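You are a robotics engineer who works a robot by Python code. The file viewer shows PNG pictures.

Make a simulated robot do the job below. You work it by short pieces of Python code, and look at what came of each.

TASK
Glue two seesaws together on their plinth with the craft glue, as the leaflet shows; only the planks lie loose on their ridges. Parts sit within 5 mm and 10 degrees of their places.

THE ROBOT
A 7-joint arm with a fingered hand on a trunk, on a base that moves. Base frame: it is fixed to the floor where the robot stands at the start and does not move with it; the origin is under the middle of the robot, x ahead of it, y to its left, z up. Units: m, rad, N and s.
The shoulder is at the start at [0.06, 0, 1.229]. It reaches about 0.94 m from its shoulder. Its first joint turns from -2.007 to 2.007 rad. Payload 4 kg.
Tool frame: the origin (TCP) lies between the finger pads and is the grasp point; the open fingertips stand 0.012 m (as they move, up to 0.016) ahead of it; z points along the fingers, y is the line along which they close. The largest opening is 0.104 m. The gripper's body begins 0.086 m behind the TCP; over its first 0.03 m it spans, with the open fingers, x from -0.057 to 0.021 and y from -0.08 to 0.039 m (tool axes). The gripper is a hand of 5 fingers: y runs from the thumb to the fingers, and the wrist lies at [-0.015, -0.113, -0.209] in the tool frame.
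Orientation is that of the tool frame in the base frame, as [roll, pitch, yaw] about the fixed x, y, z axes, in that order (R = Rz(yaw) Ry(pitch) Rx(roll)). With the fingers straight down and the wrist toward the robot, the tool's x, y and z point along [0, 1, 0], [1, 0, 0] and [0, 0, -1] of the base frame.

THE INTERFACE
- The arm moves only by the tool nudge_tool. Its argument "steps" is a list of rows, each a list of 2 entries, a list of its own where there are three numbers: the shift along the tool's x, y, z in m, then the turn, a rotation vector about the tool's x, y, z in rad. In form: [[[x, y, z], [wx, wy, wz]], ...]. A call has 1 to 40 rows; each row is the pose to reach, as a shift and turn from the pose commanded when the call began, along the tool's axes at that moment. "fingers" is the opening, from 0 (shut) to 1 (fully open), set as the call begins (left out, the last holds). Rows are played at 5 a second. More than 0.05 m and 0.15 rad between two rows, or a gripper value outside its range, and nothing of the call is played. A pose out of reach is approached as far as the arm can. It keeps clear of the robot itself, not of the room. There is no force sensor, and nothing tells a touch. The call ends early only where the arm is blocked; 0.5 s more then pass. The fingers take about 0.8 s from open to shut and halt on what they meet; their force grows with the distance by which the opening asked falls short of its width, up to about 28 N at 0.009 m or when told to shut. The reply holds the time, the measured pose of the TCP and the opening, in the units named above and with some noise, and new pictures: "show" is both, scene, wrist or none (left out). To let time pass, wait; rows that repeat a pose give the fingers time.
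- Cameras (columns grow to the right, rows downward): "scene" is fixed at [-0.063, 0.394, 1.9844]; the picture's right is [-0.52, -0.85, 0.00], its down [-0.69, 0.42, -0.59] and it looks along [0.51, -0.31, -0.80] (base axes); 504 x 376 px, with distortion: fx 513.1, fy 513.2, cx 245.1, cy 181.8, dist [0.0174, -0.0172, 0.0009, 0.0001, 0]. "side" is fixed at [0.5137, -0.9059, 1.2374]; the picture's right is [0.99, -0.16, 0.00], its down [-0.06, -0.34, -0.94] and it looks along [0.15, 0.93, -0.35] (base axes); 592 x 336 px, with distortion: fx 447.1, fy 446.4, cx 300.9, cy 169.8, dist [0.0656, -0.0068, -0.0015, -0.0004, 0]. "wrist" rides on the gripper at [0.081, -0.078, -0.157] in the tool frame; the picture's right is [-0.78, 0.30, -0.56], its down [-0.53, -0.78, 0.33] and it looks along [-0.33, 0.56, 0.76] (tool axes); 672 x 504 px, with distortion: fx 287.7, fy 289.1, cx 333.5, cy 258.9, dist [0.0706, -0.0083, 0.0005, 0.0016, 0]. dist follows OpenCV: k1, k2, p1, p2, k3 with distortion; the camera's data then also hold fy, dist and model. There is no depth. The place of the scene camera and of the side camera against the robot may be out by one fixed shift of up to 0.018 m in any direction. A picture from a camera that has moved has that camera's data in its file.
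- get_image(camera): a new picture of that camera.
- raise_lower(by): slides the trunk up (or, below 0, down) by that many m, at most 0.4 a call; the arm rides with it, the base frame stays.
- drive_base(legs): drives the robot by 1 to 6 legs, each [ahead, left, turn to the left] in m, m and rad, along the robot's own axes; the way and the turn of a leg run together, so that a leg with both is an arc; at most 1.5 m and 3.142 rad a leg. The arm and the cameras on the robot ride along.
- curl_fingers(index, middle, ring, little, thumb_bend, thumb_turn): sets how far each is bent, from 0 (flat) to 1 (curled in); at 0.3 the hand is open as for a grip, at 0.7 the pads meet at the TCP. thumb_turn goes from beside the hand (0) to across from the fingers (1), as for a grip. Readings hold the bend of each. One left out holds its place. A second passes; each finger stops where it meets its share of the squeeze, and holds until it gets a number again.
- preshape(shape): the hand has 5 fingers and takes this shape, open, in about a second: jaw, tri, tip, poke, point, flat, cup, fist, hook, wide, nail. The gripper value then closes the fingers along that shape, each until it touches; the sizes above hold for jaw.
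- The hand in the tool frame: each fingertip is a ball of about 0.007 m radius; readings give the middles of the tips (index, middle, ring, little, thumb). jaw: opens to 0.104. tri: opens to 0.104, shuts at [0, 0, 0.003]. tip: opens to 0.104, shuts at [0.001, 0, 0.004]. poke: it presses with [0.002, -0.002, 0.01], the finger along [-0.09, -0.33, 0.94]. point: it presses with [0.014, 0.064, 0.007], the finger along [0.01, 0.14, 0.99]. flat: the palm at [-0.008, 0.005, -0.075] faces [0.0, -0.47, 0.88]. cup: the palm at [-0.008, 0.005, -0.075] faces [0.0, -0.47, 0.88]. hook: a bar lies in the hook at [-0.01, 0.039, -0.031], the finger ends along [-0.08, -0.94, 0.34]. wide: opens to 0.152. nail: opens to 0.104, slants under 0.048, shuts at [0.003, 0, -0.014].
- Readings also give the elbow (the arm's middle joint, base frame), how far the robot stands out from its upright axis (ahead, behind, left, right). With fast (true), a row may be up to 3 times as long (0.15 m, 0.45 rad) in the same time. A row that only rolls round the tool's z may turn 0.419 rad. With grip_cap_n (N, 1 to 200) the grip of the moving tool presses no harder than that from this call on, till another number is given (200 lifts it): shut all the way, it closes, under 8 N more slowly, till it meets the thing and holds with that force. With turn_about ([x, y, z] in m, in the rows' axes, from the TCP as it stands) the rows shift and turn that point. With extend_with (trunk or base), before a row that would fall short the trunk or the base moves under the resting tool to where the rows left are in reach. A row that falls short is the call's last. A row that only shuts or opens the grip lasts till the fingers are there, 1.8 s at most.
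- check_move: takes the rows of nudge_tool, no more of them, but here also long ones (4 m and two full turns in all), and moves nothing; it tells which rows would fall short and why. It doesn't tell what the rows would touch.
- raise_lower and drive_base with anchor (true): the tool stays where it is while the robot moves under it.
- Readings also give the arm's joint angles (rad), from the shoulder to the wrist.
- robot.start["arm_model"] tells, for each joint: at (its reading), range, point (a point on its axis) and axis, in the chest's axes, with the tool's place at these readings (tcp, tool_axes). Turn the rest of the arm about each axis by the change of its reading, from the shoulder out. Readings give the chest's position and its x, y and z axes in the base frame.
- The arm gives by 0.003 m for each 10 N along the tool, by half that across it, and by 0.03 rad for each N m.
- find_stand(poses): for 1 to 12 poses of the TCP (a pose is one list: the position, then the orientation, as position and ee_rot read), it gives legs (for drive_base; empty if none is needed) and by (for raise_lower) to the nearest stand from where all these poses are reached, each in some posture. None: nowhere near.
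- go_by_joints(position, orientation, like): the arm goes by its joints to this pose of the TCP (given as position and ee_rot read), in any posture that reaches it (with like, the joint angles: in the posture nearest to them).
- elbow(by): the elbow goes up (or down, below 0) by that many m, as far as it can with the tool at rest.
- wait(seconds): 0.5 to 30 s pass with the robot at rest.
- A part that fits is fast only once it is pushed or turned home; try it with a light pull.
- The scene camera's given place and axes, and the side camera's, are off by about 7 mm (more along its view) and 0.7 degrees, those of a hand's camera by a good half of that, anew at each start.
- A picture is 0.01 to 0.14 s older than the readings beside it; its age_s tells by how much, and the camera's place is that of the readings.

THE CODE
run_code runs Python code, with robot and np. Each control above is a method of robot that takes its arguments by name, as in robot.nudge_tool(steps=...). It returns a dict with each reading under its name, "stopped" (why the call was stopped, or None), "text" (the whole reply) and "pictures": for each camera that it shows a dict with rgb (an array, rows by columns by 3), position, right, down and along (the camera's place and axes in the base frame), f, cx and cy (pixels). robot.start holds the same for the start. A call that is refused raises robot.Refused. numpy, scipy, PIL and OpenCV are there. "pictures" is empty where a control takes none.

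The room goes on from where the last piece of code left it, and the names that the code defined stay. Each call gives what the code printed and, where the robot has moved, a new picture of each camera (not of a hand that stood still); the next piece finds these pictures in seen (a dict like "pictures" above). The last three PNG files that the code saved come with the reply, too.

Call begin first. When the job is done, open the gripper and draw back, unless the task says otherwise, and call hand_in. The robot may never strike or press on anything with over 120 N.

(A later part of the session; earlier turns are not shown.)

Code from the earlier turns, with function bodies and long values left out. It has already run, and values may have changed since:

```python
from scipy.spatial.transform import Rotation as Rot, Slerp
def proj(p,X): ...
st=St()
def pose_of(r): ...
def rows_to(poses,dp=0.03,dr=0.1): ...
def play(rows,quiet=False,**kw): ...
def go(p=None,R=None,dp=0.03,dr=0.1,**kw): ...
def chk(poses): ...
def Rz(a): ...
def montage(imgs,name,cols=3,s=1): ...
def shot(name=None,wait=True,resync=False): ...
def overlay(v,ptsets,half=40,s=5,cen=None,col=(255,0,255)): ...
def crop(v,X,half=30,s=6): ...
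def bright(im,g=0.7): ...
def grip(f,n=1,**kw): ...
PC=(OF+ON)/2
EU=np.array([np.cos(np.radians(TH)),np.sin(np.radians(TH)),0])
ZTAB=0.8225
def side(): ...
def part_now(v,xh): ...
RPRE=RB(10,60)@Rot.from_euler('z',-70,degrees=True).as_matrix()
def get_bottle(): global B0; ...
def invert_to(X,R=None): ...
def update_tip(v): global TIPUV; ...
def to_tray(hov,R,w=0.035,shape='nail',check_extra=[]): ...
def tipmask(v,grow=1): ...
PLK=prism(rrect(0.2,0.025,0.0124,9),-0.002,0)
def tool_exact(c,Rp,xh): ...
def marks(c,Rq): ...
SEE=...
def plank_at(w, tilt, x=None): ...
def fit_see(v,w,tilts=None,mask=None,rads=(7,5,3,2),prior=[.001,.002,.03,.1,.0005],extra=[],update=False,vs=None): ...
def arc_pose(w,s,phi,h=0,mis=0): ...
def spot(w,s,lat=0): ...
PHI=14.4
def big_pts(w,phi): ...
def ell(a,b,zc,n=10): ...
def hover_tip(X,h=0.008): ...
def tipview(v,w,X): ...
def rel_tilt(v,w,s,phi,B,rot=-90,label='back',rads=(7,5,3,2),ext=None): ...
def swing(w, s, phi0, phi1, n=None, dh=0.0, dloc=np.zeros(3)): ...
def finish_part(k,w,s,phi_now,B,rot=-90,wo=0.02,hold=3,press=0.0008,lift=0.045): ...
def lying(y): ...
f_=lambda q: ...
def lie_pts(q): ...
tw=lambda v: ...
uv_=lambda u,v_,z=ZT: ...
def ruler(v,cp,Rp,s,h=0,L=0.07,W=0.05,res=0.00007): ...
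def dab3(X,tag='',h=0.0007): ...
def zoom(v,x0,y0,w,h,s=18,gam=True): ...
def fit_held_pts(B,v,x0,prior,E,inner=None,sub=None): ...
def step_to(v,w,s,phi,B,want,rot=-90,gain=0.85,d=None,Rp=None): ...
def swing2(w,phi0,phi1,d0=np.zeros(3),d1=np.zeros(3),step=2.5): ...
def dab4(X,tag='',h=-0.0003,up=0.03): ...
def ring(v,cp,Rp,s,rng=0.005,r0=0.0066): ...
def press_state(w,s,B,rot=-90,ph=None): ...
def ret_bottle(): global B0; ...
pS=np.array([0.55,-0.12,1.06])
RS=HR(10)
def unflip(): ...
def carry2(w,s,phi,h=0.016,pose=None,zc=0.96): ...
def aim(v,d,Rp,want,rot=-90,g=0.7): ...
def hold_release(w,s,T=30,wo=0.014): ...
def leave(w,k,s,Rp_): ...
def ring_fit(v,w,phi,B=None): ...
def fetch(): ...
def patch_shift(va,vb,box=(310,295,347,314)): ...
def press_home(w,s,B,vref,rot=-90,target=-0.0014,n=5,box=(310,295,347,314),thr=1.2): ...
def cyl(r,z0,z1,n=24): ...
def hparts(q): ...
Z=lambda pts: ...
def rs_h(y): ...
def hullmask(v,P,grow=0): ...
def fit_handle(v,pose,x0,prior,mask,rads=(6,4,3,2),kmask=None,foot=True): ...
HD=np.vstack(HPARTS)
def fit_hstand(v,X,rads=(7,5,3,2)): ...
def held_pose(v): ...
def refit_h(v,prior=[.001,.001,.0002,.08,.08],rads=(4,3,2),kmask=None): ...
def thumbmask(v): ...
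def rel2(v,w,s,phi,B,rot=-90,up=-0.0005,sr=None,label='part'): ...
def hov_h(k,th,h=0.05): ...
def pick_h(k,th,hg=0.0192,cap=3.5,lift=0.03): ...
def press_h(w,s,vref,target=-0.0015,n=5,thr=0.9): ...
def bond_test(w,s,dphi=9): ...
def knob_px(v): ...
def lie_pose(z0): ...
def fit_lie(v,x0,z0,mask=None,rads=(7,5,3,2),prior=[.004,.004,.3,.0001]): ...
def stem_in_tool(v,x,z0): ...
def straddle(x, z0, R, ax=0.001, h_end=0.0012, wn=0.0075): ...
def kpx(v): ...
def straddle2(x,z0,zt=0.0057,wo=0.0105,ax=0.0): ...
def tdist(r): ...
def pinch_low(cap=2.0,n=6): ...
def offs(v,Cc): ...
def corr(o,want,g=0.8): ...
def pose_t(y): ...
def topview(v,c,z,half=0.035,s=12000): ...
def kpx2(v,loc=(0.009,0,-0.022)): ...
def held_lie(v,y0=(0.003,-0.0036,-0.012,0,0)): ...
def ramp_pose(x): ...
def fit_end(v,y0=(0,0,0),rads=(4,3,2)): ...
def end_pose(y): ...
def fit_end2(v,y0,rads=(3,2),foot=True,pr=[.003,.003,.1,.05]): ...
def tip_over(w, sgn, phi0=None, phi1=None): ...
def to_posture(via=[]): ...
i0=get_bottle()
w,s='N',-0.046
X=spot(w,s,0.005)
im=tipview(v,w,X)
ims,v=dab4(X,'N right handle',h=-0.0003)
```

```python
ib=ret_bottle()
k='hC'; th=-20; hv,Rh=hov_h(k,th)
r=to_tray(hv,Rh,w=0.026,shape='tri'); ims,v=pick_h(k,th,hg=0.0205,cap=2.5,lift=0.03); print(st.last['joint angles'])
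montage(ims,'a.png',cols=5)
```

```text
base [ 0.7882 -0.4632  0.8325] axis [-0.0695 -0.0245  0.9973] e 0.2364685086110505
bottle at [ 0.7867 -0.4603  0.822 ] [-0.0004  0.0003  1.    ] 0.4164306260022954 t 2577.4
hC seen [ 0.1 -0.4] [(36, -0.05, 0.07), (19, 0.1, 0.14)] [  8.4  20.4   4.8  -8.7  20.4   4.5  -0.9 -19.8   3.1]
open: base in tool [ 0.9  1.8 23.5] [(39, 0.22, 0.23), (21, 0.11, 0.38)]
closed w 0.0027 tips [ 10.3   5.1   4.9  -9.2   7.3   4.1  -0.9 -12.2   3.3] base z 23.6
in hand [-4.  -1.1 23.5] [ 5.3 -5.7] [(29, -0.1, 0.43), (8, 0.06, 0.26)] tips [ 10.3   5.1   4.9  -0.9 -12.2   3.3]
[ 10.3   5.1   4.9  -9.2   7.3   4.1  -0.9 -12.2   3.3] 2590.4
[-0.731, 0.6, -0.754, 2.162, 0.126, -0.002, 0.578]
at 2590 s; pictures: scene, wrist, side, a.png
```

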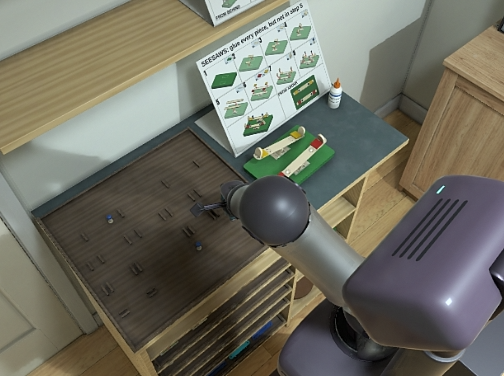

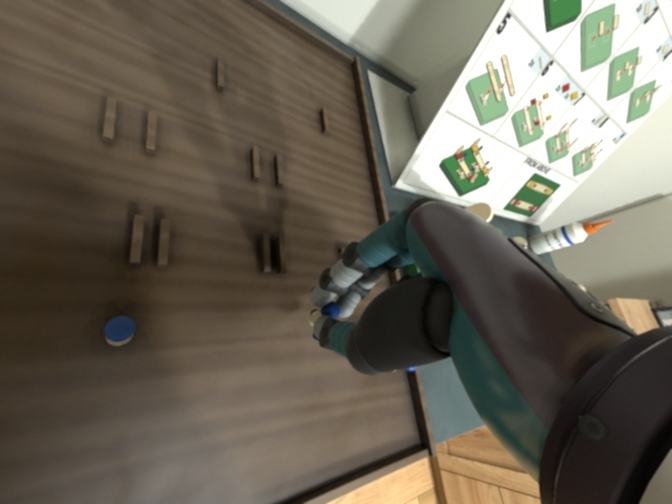

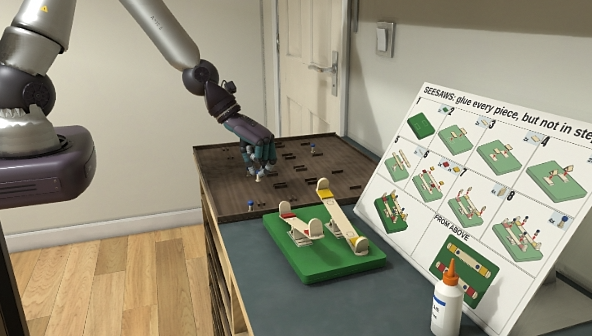

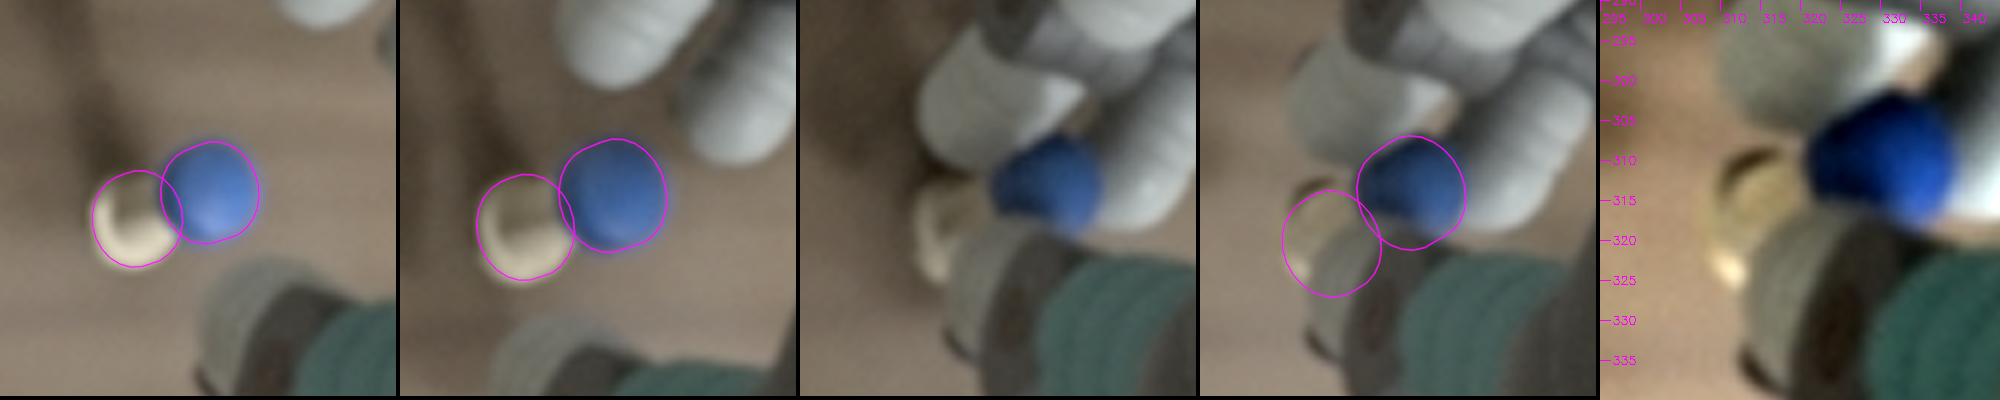

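```python
st.xh=np.array([-0.0005,0.0003,0.0235,0,0,0]); st.xh,rms,M=refit_h(v,prior=[.002,.002,.0002,.1,.1],rads=(2.5,2),kmask=thumbmask(v)); vpick=v
montage([bright(overlay(v,M,25,14))],'a.png',cols=1)
```

```text
in hand [-1.6 -0.3 23.5] [2.3 0.7] [(28, 0.07, 0.53), (4, 0.18, 0.18)] tips [ 10.3   5.1   4.9  -0.9 -12.2   3.3]
at 2590 s; pictures: a.png
```

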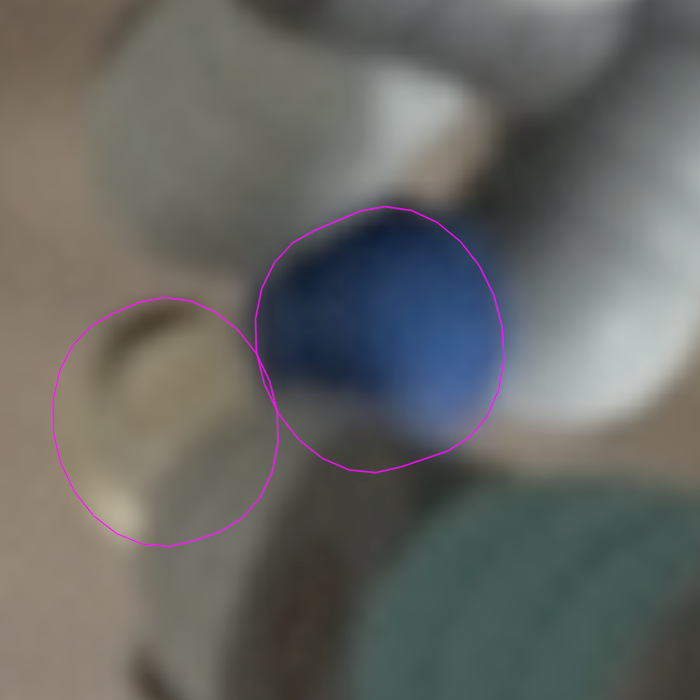

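```python
st.xh=np.array([-0.0012,-0.0002,0.0235,np.radians(1.5),0,0])
v=carry2(w,s,-PHI,h=0.014,zc=0.972); st.xh,rms,M=refit_h(v,prior=[.001,.001,.0002,.04,.04],rads=(2.5,2),kmask=thumbmask(v))
x,d,Rp,im=rel2(v,w,s,-PHI,HD); print(v['clock'],'age',v['clock']-2564)
montage([bright(im),bright(overlay(v,M,25,11)),bright(crop(side(),X+[0,0,0.02],34,8))],'a.png',cols=3)
```

```text
[-0.478, 1.185, -1.237, 1.74, 0.372, 0.468, 1.072]
in hand [-0.9  0.6 23.5] [1.7 3.3] [(27, 0.69, 0.82), (6, 0.29, 0.29)] tips [ 10.5   6.1   5.3   0.2 -11.3   2. ]
N along 0.4 across 0.2 yaw -1.6 tilt -14.4 up -0.0 [(164, 0.39)]
   part t 2594: along -1.9 across 2.1 up 14.7 | roll -3.5 pitch -0.0 yaw 0.2 | ring -1.4 0.4 0.11
2594.3 age 30.300000000000182
at 2594 s; pictures: scene, wrist, side, a.png
```

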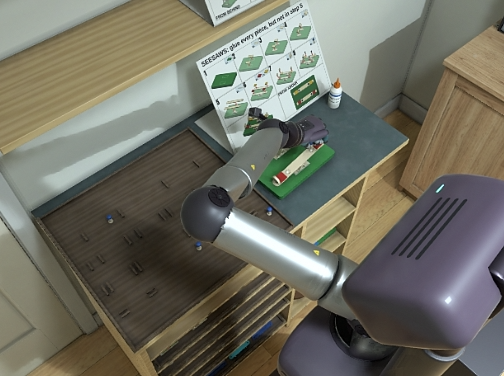

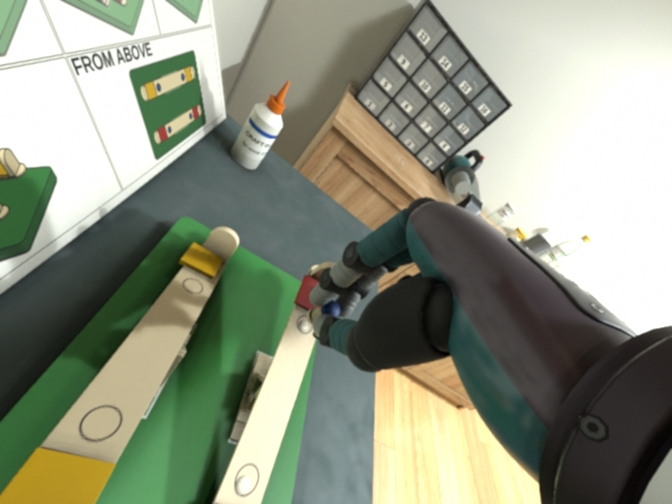

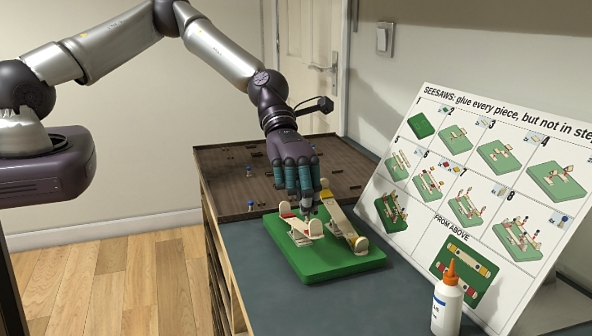

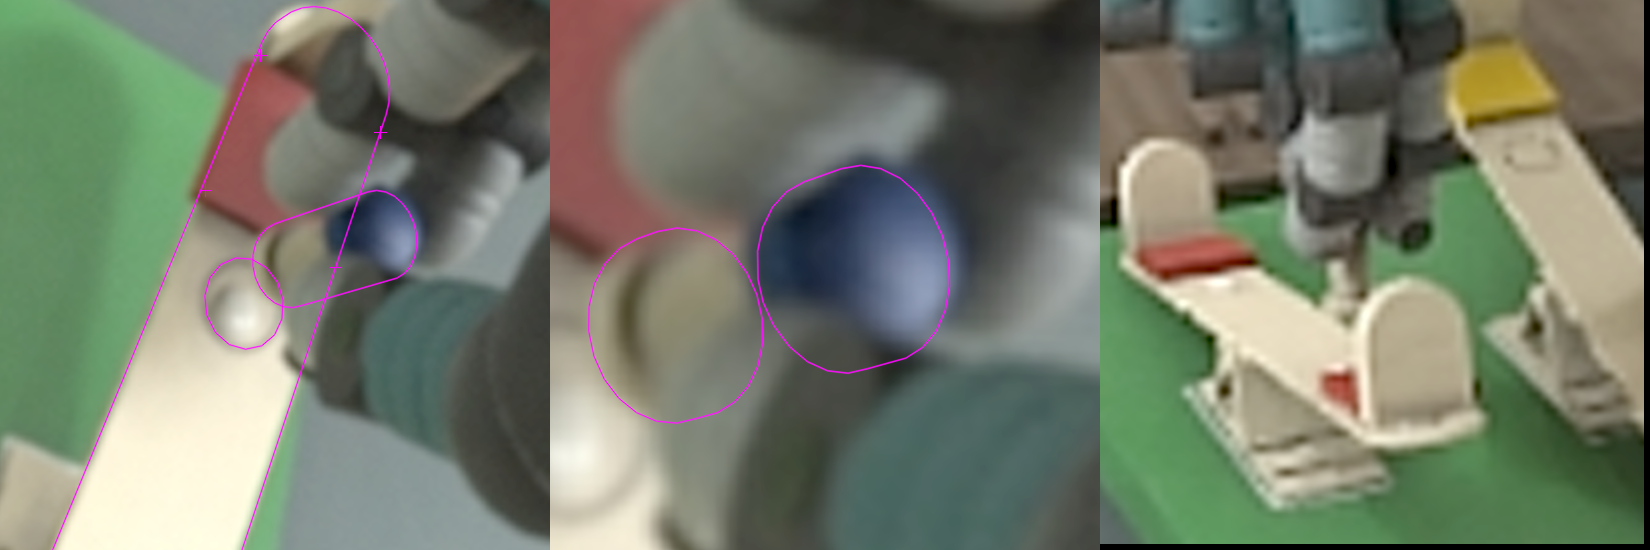

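```python
st.xh=np.array([-0.001,0.0004,0.0235,np.radians(1.5),np.radians(1.5),0])
x,d,Rp,im=rel2(v,w,s,-PHI,HD); v=aim(v,d,Rp,[0,0,0.004]); x,d,Rp,im0=rel2(v,w,s,-PHI,HD); k0=knob_px(v)
e=np.array([0,0,0.0])-d; e[:2]*=0.85
r=swing2(w,-PHI,11.0,d0=e,step=2.6); v=shot(); x,d,Rp,im=rel2(v,w,s,11.0,HD); print('knob',np.round(knob_px(v)[0]-k0[0],2),v['clock']-2564,np.round(v['tips'][[0,4]].ravel()*1000,1))
montage([bright(im0),bright(im),bright(crop(side(),spot(w,s)+[0,0,0.0],34,8))],'a.png',cols=3)
```

```text
N along 0.4 across 0.2 yaw -1.6 tilt -14.4 up -0.0 [(164, 0.39)]
   part t 2594: along -1.8 across 2.0 up 14.7 | roll -1.7 pitch 0.2 yaw 0.1 | ring -1.4 0.4 0.11
N along 0.4 across 0.7 yaw -1.3 tilt -14.4 up -0.0 [(163, 0.47)]
   part t 2596: along -1.6 across -0.7 up 4.1 | roll -0.4 pitch -0.2 yaw -0.3 | ring -0.6 0.0 0.19
N along 0.4 across -0.9 yaw -0.9 tilt 11.0 up -0.0 [(175, 0.57)]
   part t 2600: along 1.0 across 0.4 up 0.8 | roll -0.8 pitch -0.2 yaw -0.5 | ring -0.6 0.0 0.20
knob [0.88 1.55] 35.90000000000009 [ 10.5   6.1   5.3   0.4 -11.7   2.7]
at 2600 s; pictures: scene, wrist, side, a.png
```

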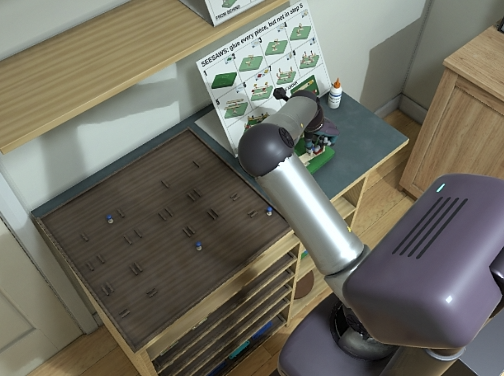

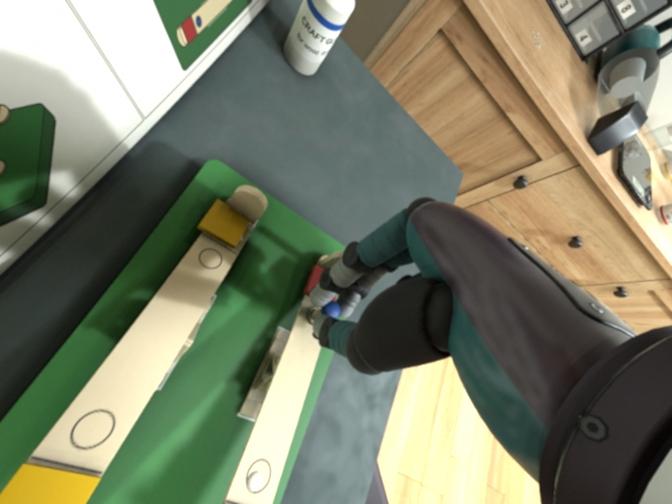

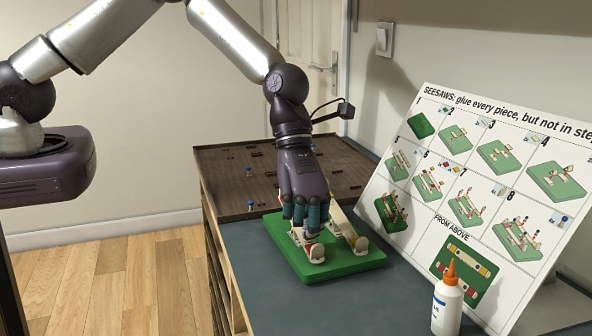

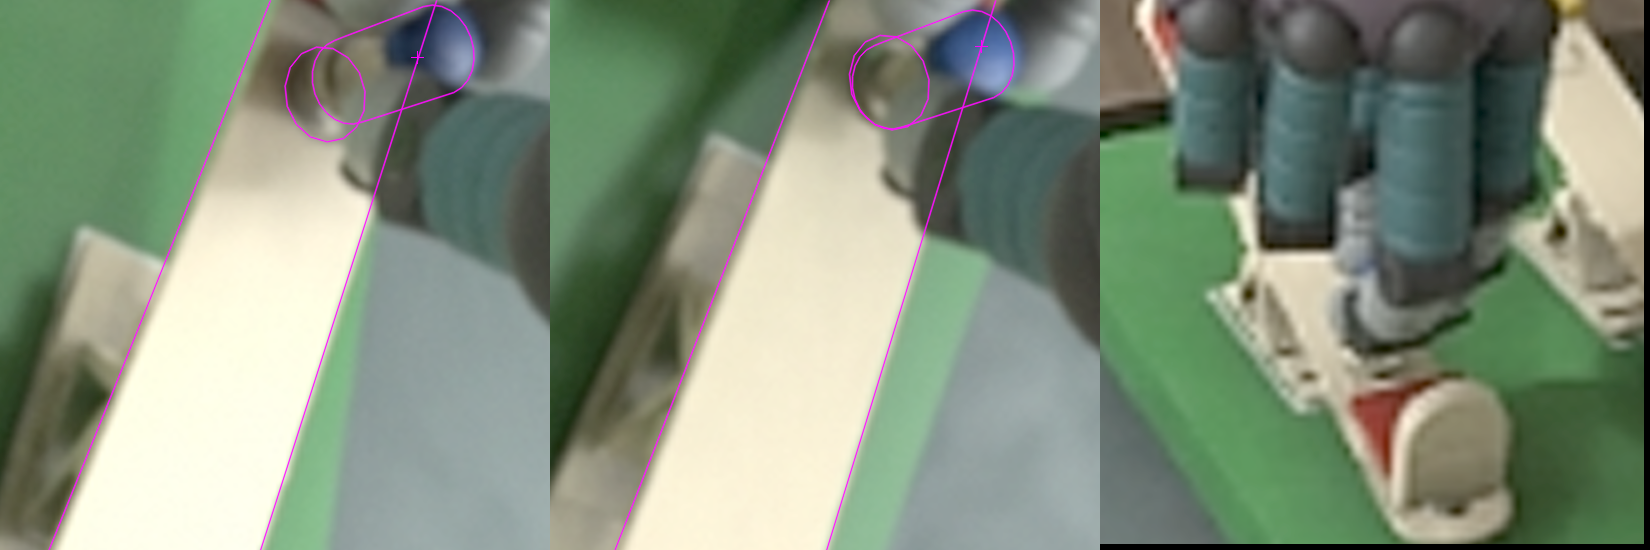

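```python
vref=v; k0=knob_px(vref)[0]
swing2(w,11.0,PHI,d1=[-0.0008,0.0003,-0.0016],step=1.8)
ims=[zoom(vref,290,285,60,55,8)]
for i in range(3):
    v,d,h,Rp_,im=press_state(w,s,HD); ims.append(zoom(v,290,285,60,55,8)); sh=knob_px(v)[0]-k0; print('   knob shift',np.round(sh,2),v['clock']-2564)
    if h[2]<-0.0009 or i==2: break
    go(st.p-Rp_[:,2]*min(h[2]+0.0013,0.0012),quiet=True)
v=leave(w,'hC',s,Rp_); t_rel=v['clock']; SEE[w]['x'][3]=np.radians(PHI)
ims.append(bright(crop(v,spot(w,s)+[0,0,0.01],30,8)))
montage(ims,'a.png',cols=4)
```

```text
N along 0.4 across 0.3 yaw -1.6 tilt 14.4 up -0.0 [(161, 0.69)]
   part t 2601: along 1.6 across 0.0 up -0.5 | roll -0.3 pitch -0.3 yaw 0.2 | ring -2.0 -0.2 0.20
   over rest [-0.5  0.1 -1. ] err [ 0.3 -0.1  1.2] tips [  8.3   4.8   5.1   0.4 -11.7   2.7]
   knob shift [ 1.17 -0.04] 37.40000000000009
at 2606 s; pictures: scene, wrist, side, a.png
```

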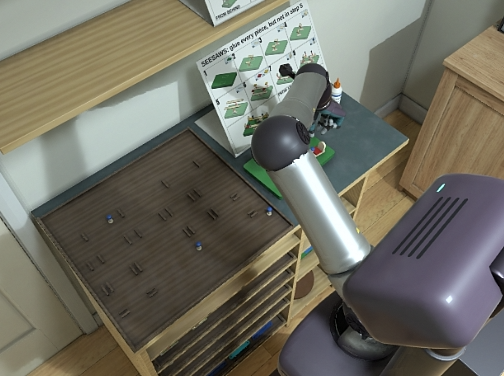

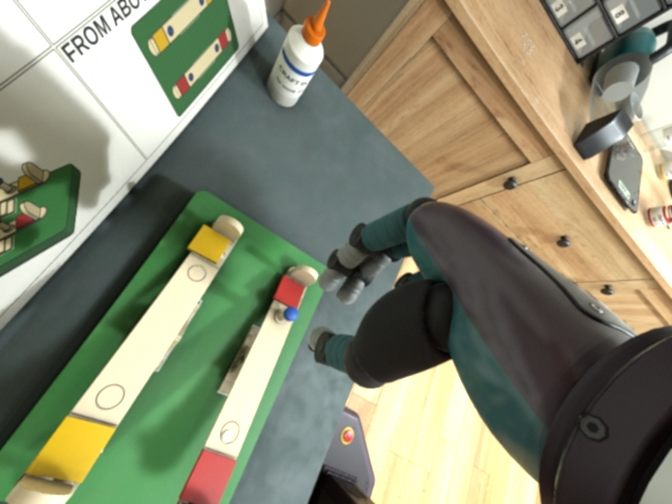

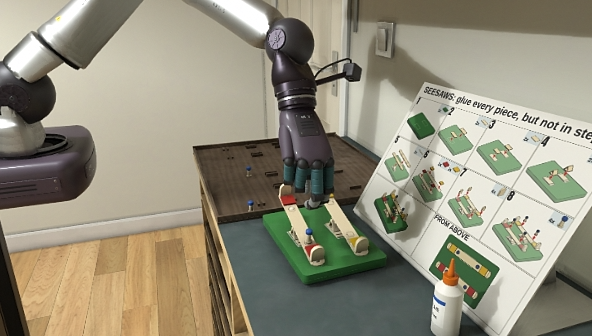

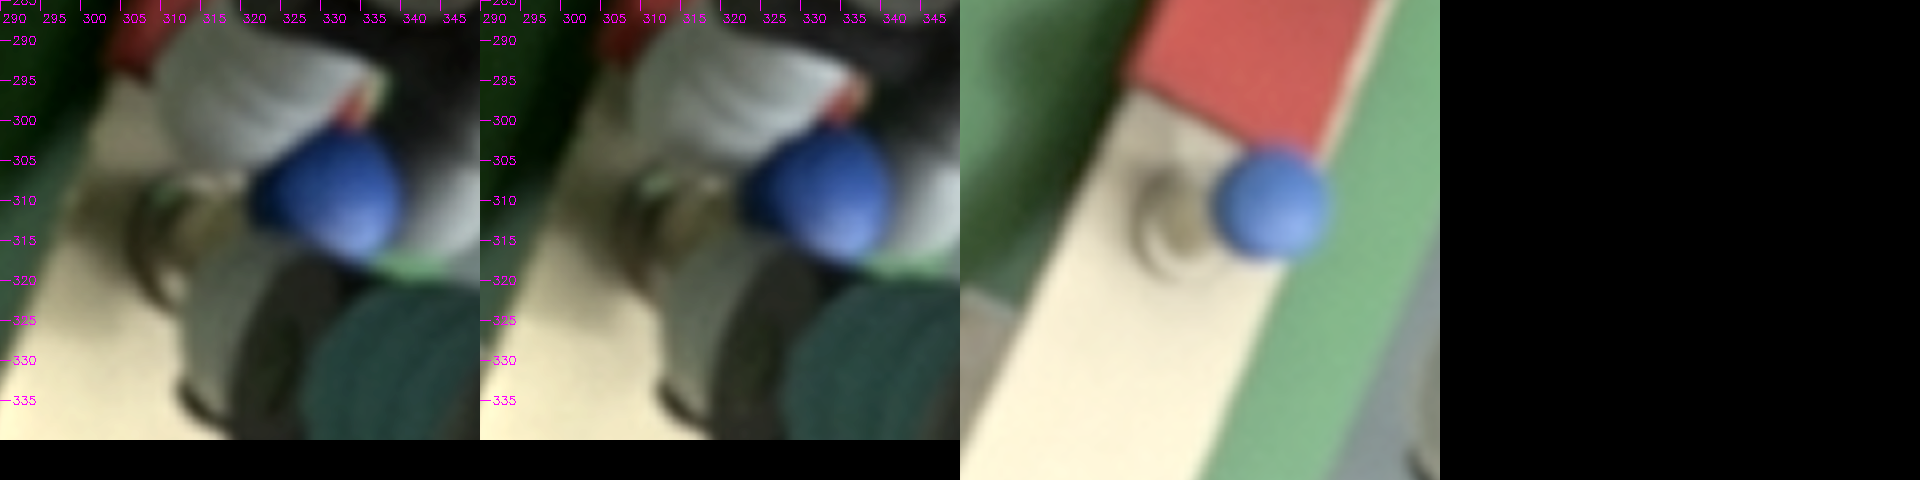

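```python
st.last=robot.wait(seconds=30); st.last=robot.wait(seconds=8)
def fit_on_plank(v,cp,Rp,s,y0=(0,0),rads=(5,3,2),mask=None):
    m=tipmask(v,0) if mask is None else mask
    y,rms,M=fit_handle(v,lambda y:(cp+Rp@np.array([s+y[0],y[1],0]),Rp),y0,[.003,.003],m,rads,kmask=m,foot=False); return y,rms,M
v=shot(resync=True); x,cp,Rp,rs=ring_fit(v,w,PHI); y,rms,M=fit_on_plank(v,cp,Rp,s); print('handle along, across',np.round([y[0]*1000,-y[1]*1000],1),rms)
montage([bright(overlay(v,M+[PLK@Rp.T+cp]+marks(cp,Rp),40,8,cen=proj(v,cp+Rp[:,0]*s)[0])),bright(crop(side(),spot(w,s),40,8))],'a.png',cols=2)
```

```text
N along 0.4 across -0.7 yaw -1.4 tilt 13.6 up -0.0 [(138, 0.15)]
   rings [(np.float64(-1.4), np.float64(-0.2), 0.09), (np.float64(-2.2), np.float64(-0.4), 0.13)]
handle along, across [-0.5 -0.4] [(31, -0.19, 0.22), (0, 0, 0)]
at 2645 s; pictures: scene, wrist, side, a.png
```

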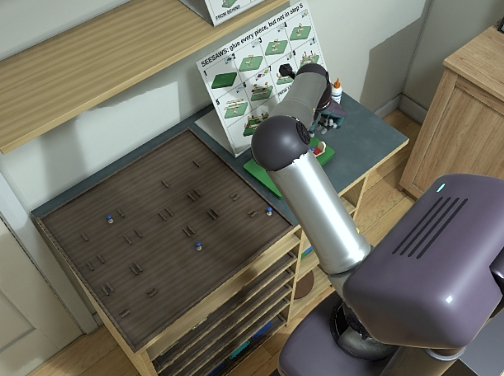

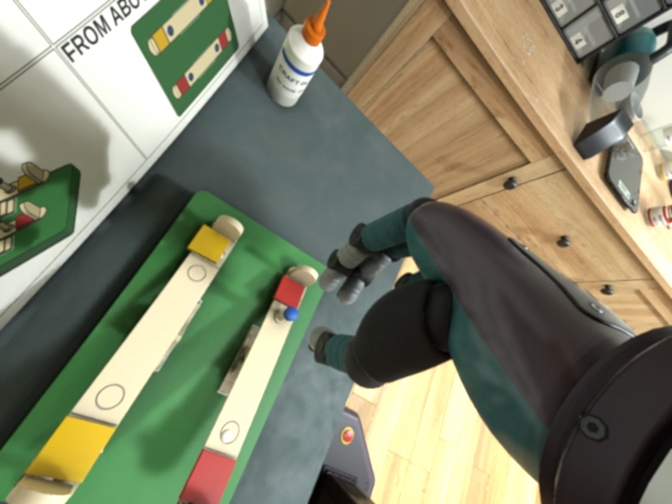

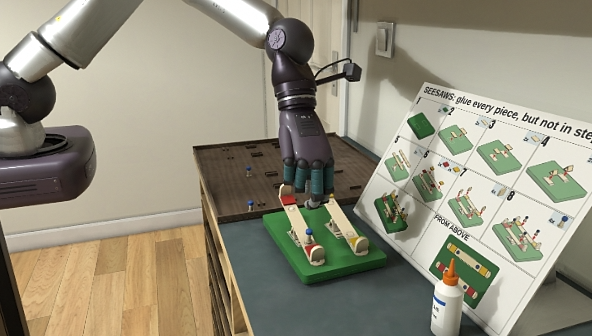

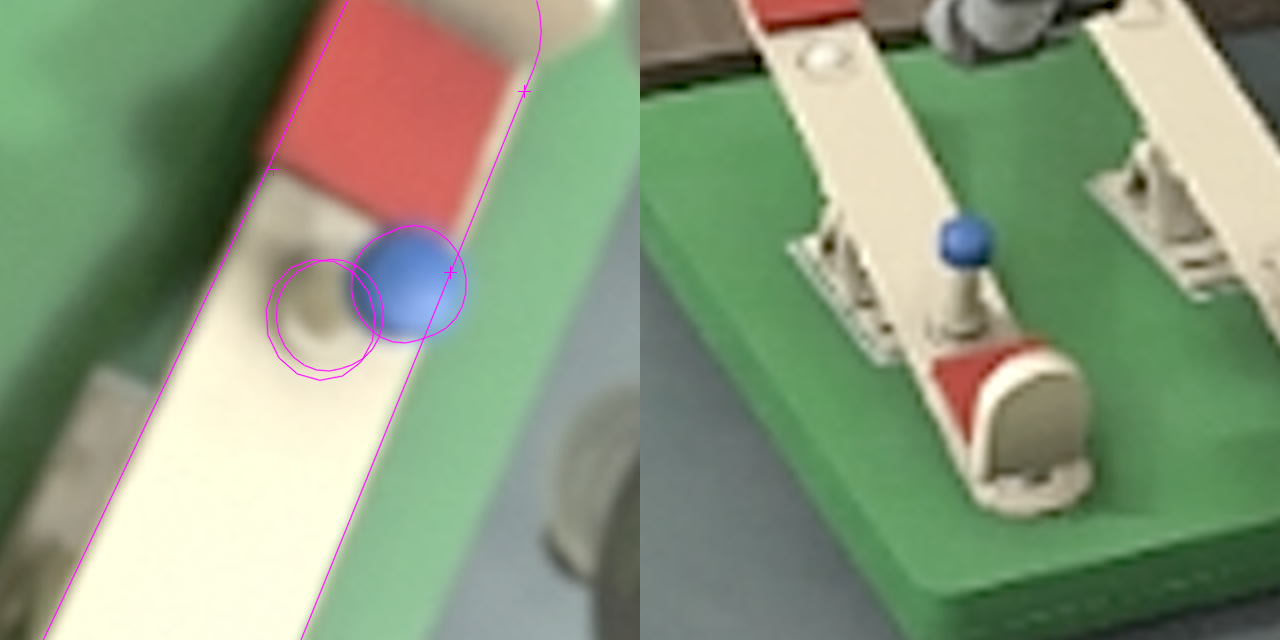

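```python
XH0=np.array([-0.0005,0.0003,0.0238,0,0,0])
def grab_knob(w,s,phi,cap=2.5,fit=True):
    X,Rq=arc_pose(w,s,phi); p,R=tool_exact(X,Rq@Rz(-90),XH0); n=Rq[:,2]
    go(p+0.022*n,R,dp=0.015,fingers=0.024/0.104,quiet=True); v=shot(); y,rms,M=fit_on_plank(v,X-Rq[:,0]*s,Rq,s); print('knob at',np.round(y*1000,1),rms); assert rms[0][0]>15
    X=X+Rq@np.r_[y,0]; p,R=tool_exact(X,Rq@Rz(-90),XH0); err=v['p']-st.p
    go(p-0.7*err,R,dp=0.007,quiet=True); v=shot(); y,rms,M=fit_on_plank(v,X-Rq[:,0]*s,Rq,s,rads=(3,2)); X=X+Rq@np.r_[y,0]; e=v['R'].T@(X-v['p'])-XH0[:3]; print('off in tool',np.round(e*1000,1))
    if np.abs(e).max()>0.0013: go(st.p+v['R']@e*0.8,quiet=True); v=shot()
    r=grip(0,grip_cap_n=cap); v=shot(wait=False); st.xh=XH0.copy(); print(np.round(v['tips'][[0,1,4]].ravel()*1000,1)); return v
def plank_xy(v,w,phi):
    c,Rq=part_now(v,st.xh); v['mask']=tipmask(v)
    x,(cp,Rp)=fit_see(v,w,tilts=(phi,),extra=[HD@Rq.T+c]+big_pts(w,phi),prior=[.0004,.004,.04,.0005,.00003],rads=(7,5,3,2)); return x,cp,Rp
def side_test(w,s,phi,dl=0.003,back=0.003):
    va=shot(wait=False); xa,ca,Ra=plank_xy(va,w,phi); sa=side()
    go(st.p+dl*EU,dp=0.0015,quiet=True); vb=shot(); xb,cb,Rb=plank_xy(vb,w,phi); sb=side()
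    print('hand moved',round((vb['p']-va['p'])@EU*1000,1),'plank at handle moved',round(((cb+Rb[:,0]*s)-(ca+Ra[:,0]*s))@EU*1000,1),'knob px',np.round(knob_px(vb)[0]-knob_px(va)[0],2))
    go(st.p-back*EU,dp=0.0015,quiet=True); vc=shot(); xc,cc_,Rc=plank_xy(vc,w,phi)
    return [zoom(a,265,275,80,80,7) for a in (va,vb,vc)]
SEE[w]['x'][:3]=[-0.0008,-0.0005,np.radians(-1.4)]
v=grab_knob(w,s,PHI); ims=side_test(w,s,PHI,0.003,0.002); montage(ims,'a.png',cols=3)
```

```text
knob at [1.3 0.4] [(37, -0.02, 0.17), (0, 0, 0)]
off in tool [-0.2  1.   2. ]
[  9.3   8.6   4.2  -9.1   5.9   3.2  -0.7 -12.3   2.9]
N along -0.8 across 0.1 yaw -1.6 tilt 14.4 up -0.0 [(161, 0.7)]
N along -0.8 across 0.6 yaw -1.5 tilt 14.4 up 0.0 [(158, 0.08)]
hand moved 3.4 plank at handle moved 0.5 knob px [ 0.97 -0.06]
N along -0.8 across -0.4 yaw -1.4 tilt 14.4 up -0.0 [(168, 0.62)]
at 2653 s; pictures: scene, wrist, side, a.png
```

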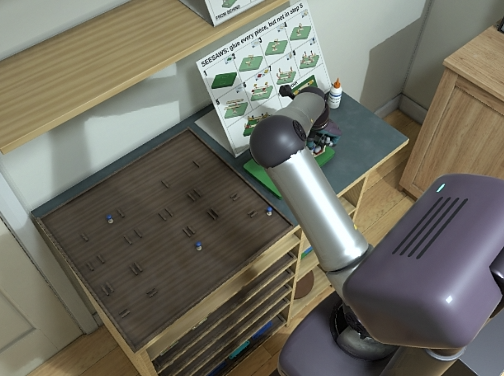

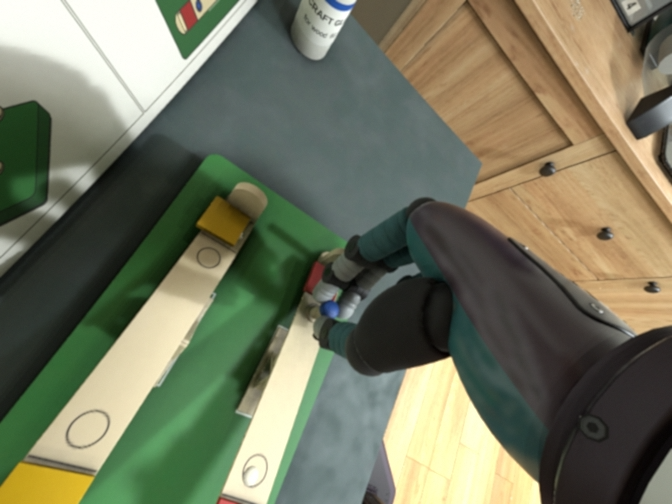

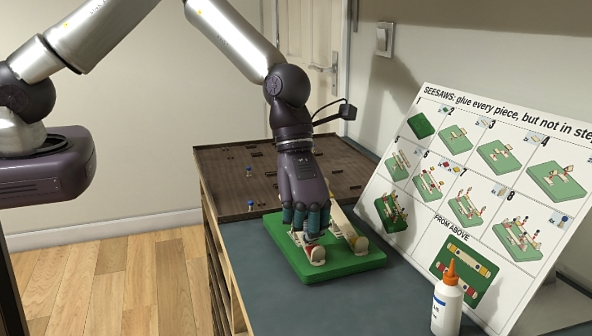

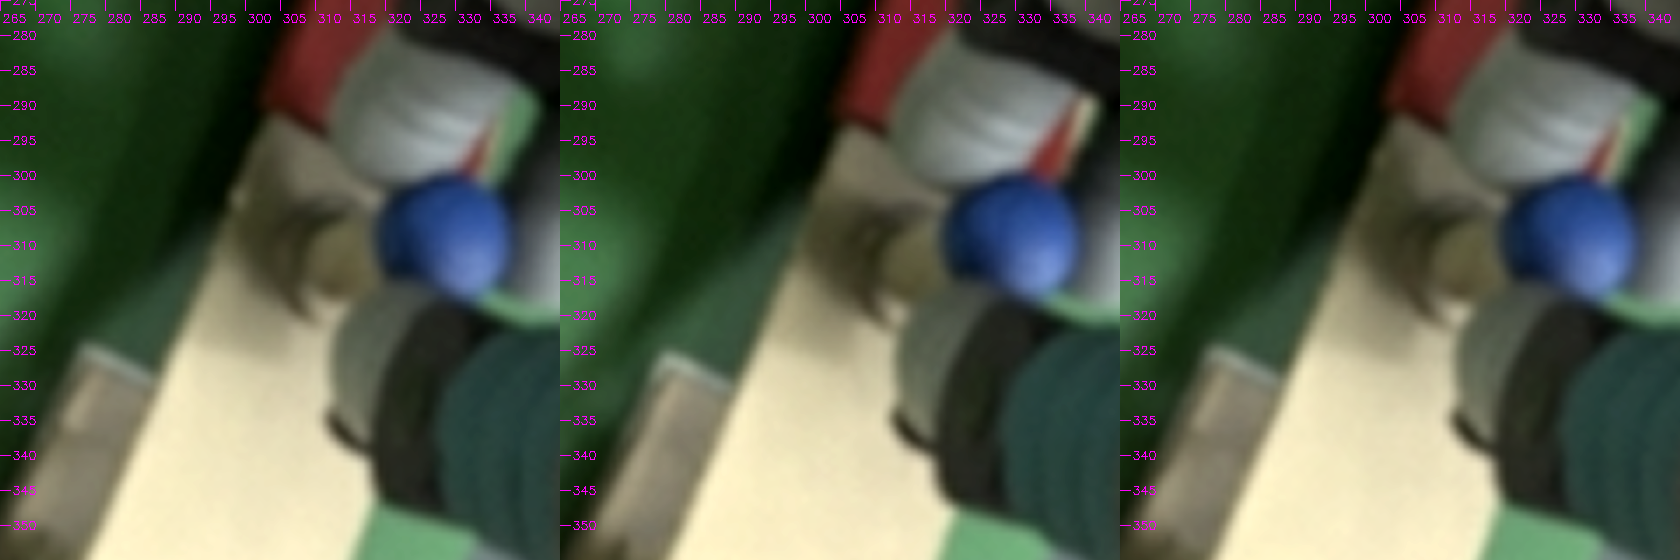

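```python
v=shot(wait=False,resync=True); s0=side(); swing2(w,PHI,5.5,step=2.3); v1=shot(); s1=side()
c1,R1=plank_at(w,5.5); c0,R0_=plank_at(w,PHI); cen=proj(s1,c1)[0]
ims=[overlay(s0,[PLK@R0_.T+c0],40,7,cen=cen),overlay(s1,[PLK@R1.T+c1],40,7,cen=cen),zoom(v1,265,275,80,80,7)]
montage(ims,'a.png',cols=3)
```

```text
at 2655 s; pictures: scene, wrist, side, a.png
```

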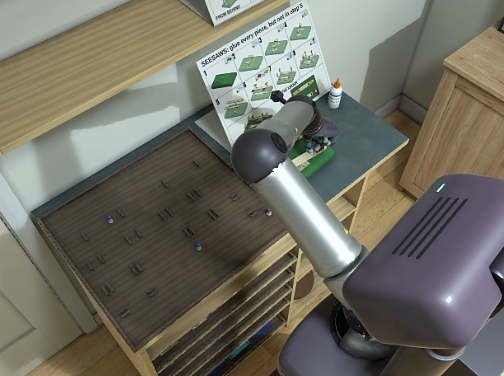

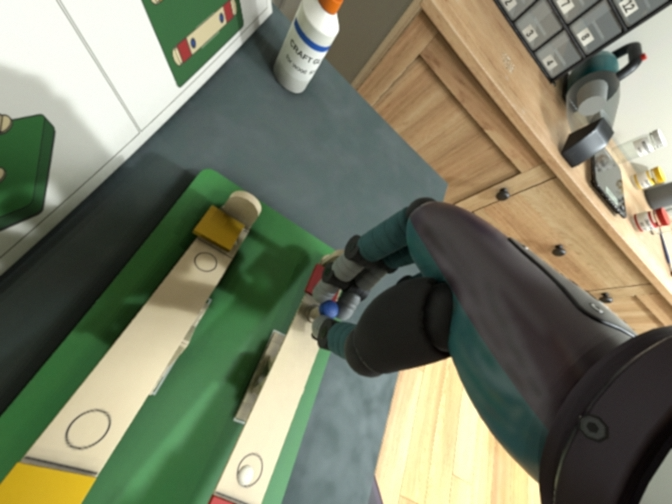

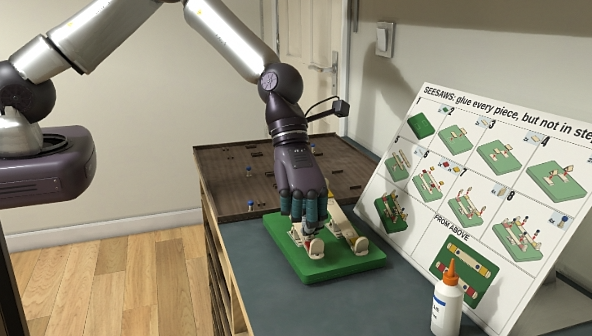

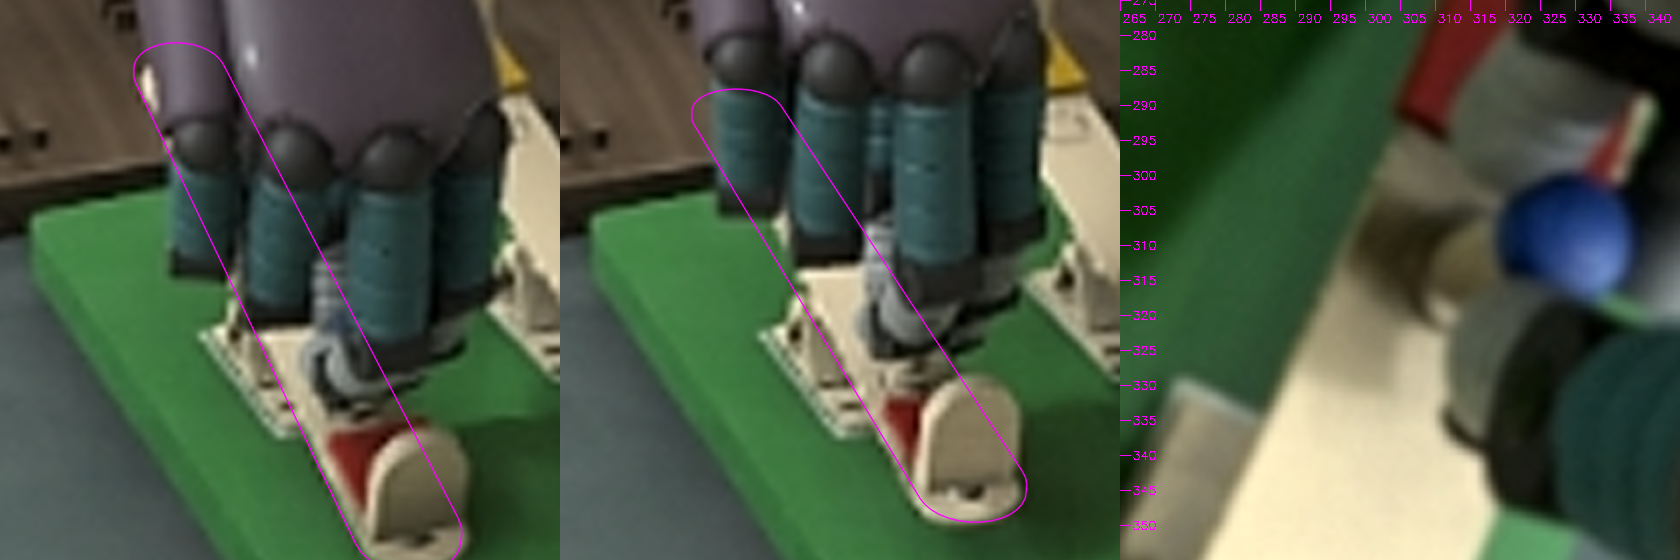

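```python
def side_test(w,s,phi,dl=0.003,back=0.003):
    def pxy(v):
        c,Rq=part_now(v,st.xh); v['mask']=tipmask(v)
        x,(cp,Rp)=fit_see(v,w,tilts=(phi,),extra=[HD@Rq.T+c]+big_pts(w,phi),prior=[.0004,.004,.04,.0005,.00003],rads=(9,7,5,3,2)); return x,cp,Rp
    va=shot(wait=False); xa,ca,Ra=pxy(va); sa=side()
    go(st.p+dl*EU,dp=0.0015,quiet=True); vb=shot(); xb,cb,Rb=pxy(vb); sb=side()
    print('hand moved',round((vb['p']-va['p'])@EU*1000,1),'plank at handle moved',round(((cb+Rb[:,0]*s)-(ca+Ra[:,0]*s))@EU*1000,1),'knob px',np.round(knob_px(vb)[0]-knob_px(va)[0],2))
    go(st.p-back*EU,dp=0.0015,quiet=True); vc=shot(); xc,cc_,Rc=pxy(vc); sc_=side()
    return [zoom(a,265,275,80,80,7) for a in (va,vb,vc)]+[crop(a,ca+Ra[:,0]*s,28,10) for a in (sa,sb,sc_)]
ims=side_test(w,s,5.5,0.004,0.004); montage(ims,'a.png',cols=3)
```

```text
N along -0.8 across 1.3 yaw -3.5 tilt 5.5 up 0.0 [(160, 0.07)]
N along -0.8 across 3.8 yaw -2.8 tilt 5.5 up 0.0 [(147, 0.09)]
hand moved 3.9 plank at handle moved 3.0 knob px [0.15 0.26]
N along -0.8 across 0.9 yaw -2.8 tilt 5.5 up -0.0 [(161, 0.18)]
at 2659 s; pictures: scene, wrist, side, a.png
```

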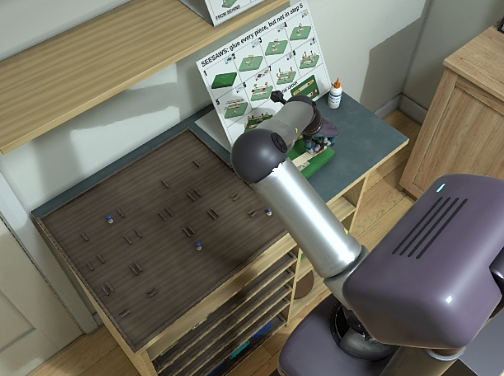

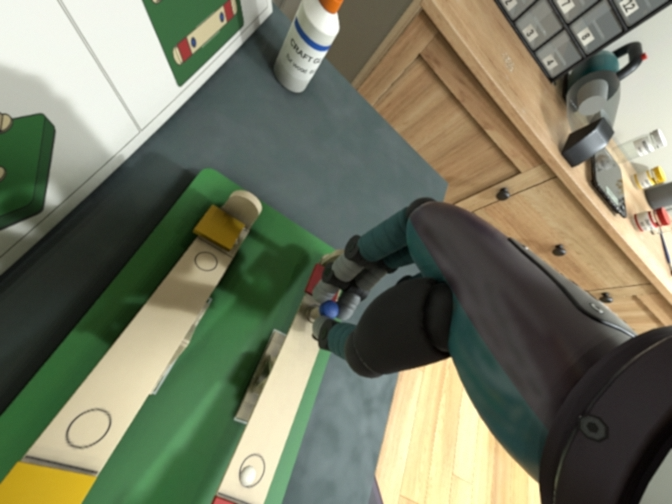

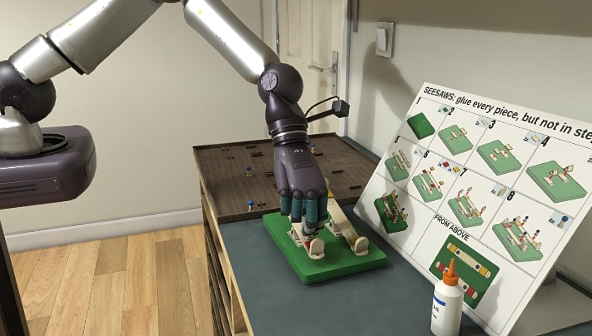

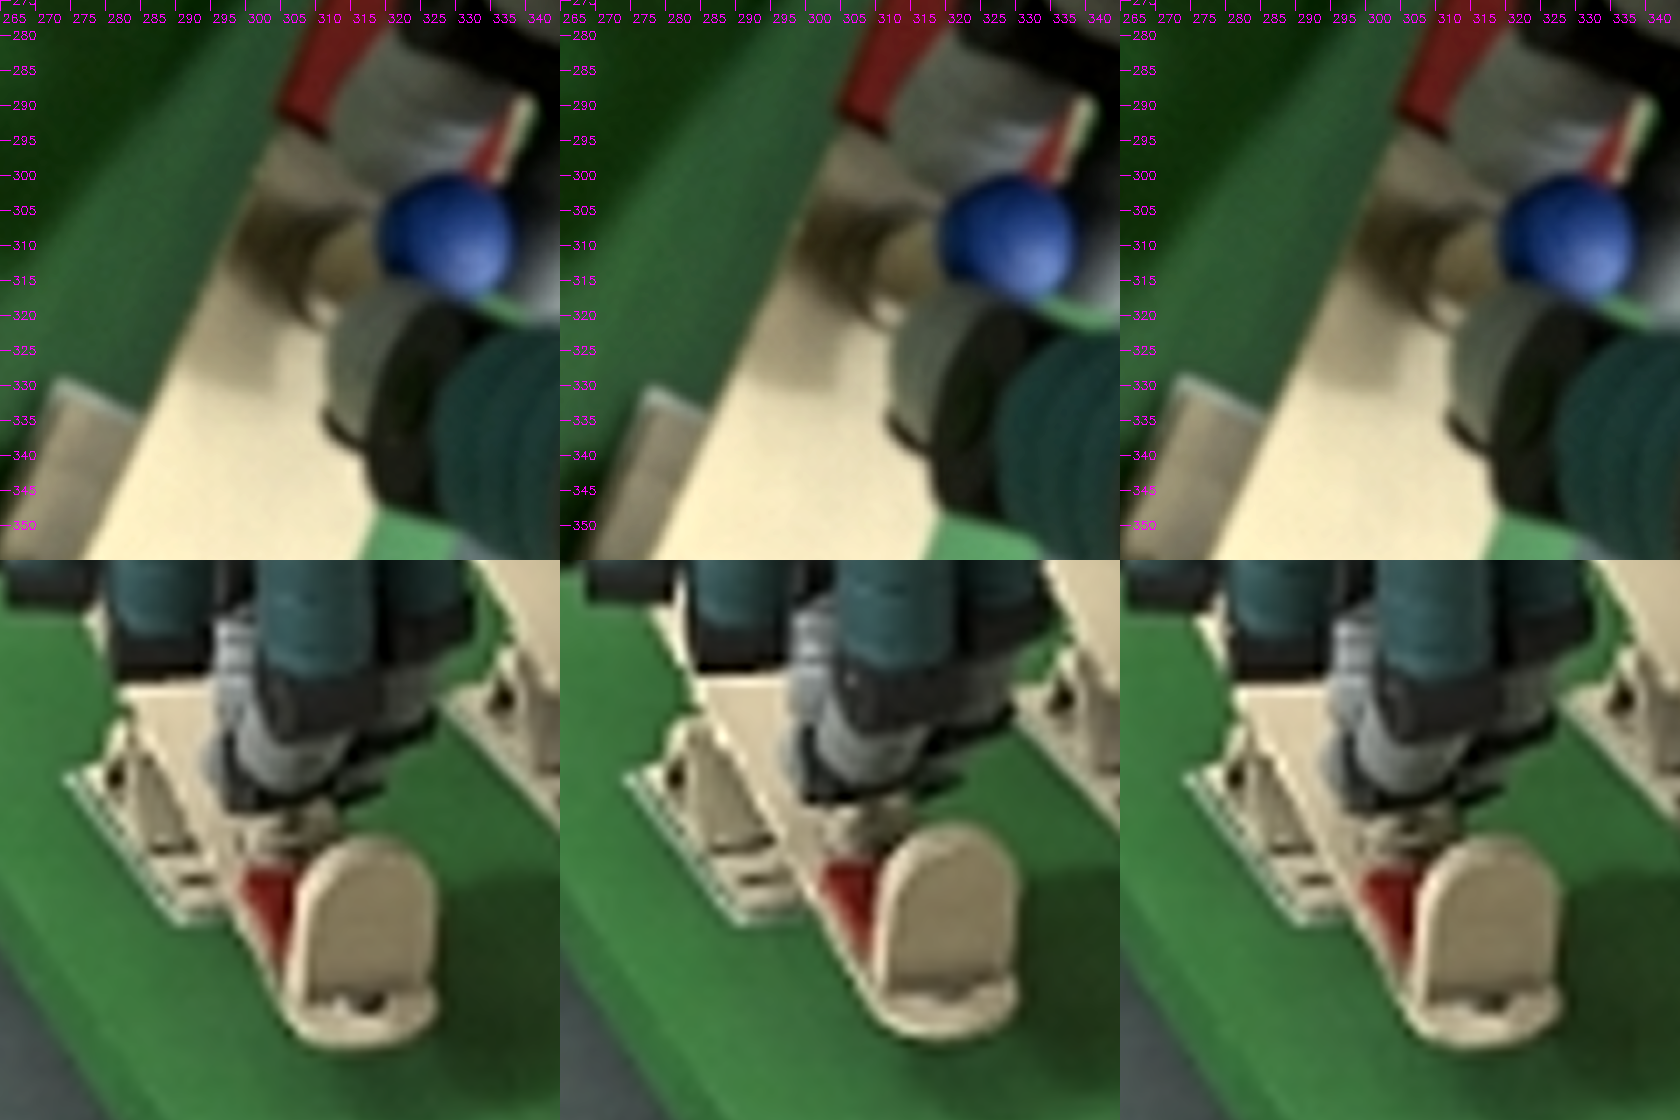

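```python
swing2(w,5.5,PHI-0.7,step=2.3); v=shot(); x,cp,Rp=plank_xy(v,w,PHI)
grip(0.022/0.104); go(st.p+0.02*Rp[:,2],dp=0.005,quiet=True); go(st.p+[0,0,0.05],dp=0.012,quiet=True); v=shot(resync=True)
x,cp,Rp,rs=ring_fit(v,w,PHI); y,rms,M=fit_on_plank(v,cp,Rp,s); print('handle along, across',np.round([y[0]*1000,-y[1]*1000],1),rms)
xF,cF,RF,rsF=ring_fit(v,'F',PHI)
montage([bright(overlay(v,M+[PLK@Rp.T+cp]+marks(cp,Rp),130,3,cen=proj(v,cp)[0]-[20,0])),bright(crop(side(),np.r_[PC[:2],0.87],65,6))],'a.png',cols=2)
```

```text
N along -0.8 across 1.5 yaw -3.1 tilt 14.4 up -0.0 [(156, 0.24)]
N along -0.8 across 2.1 yaw -0.8 tilt 13.9 up -0.0 [(109, 0.24)]
   rings [(np.float64(-0.6), np.float64(0.0), 0.08), (np.float64(-1.4), np.float64(-0.2), 0.14)]
handle along, across [ 0.4 -0.4] [(31, -0.3, 0.31), (0, 0, 0)]
F along -1.6 across 2.8 yaw -1.0 tilt 14.4 up 0.0 [(182, 0.11)]
   rings [(np.float64(-0.6), np.float64(-0.4), 0.12), (np.float64(-0.4), np.float64(-0.6), 0.22)]
at 2665 s; pictures: scene, wrist, side, a.png
```

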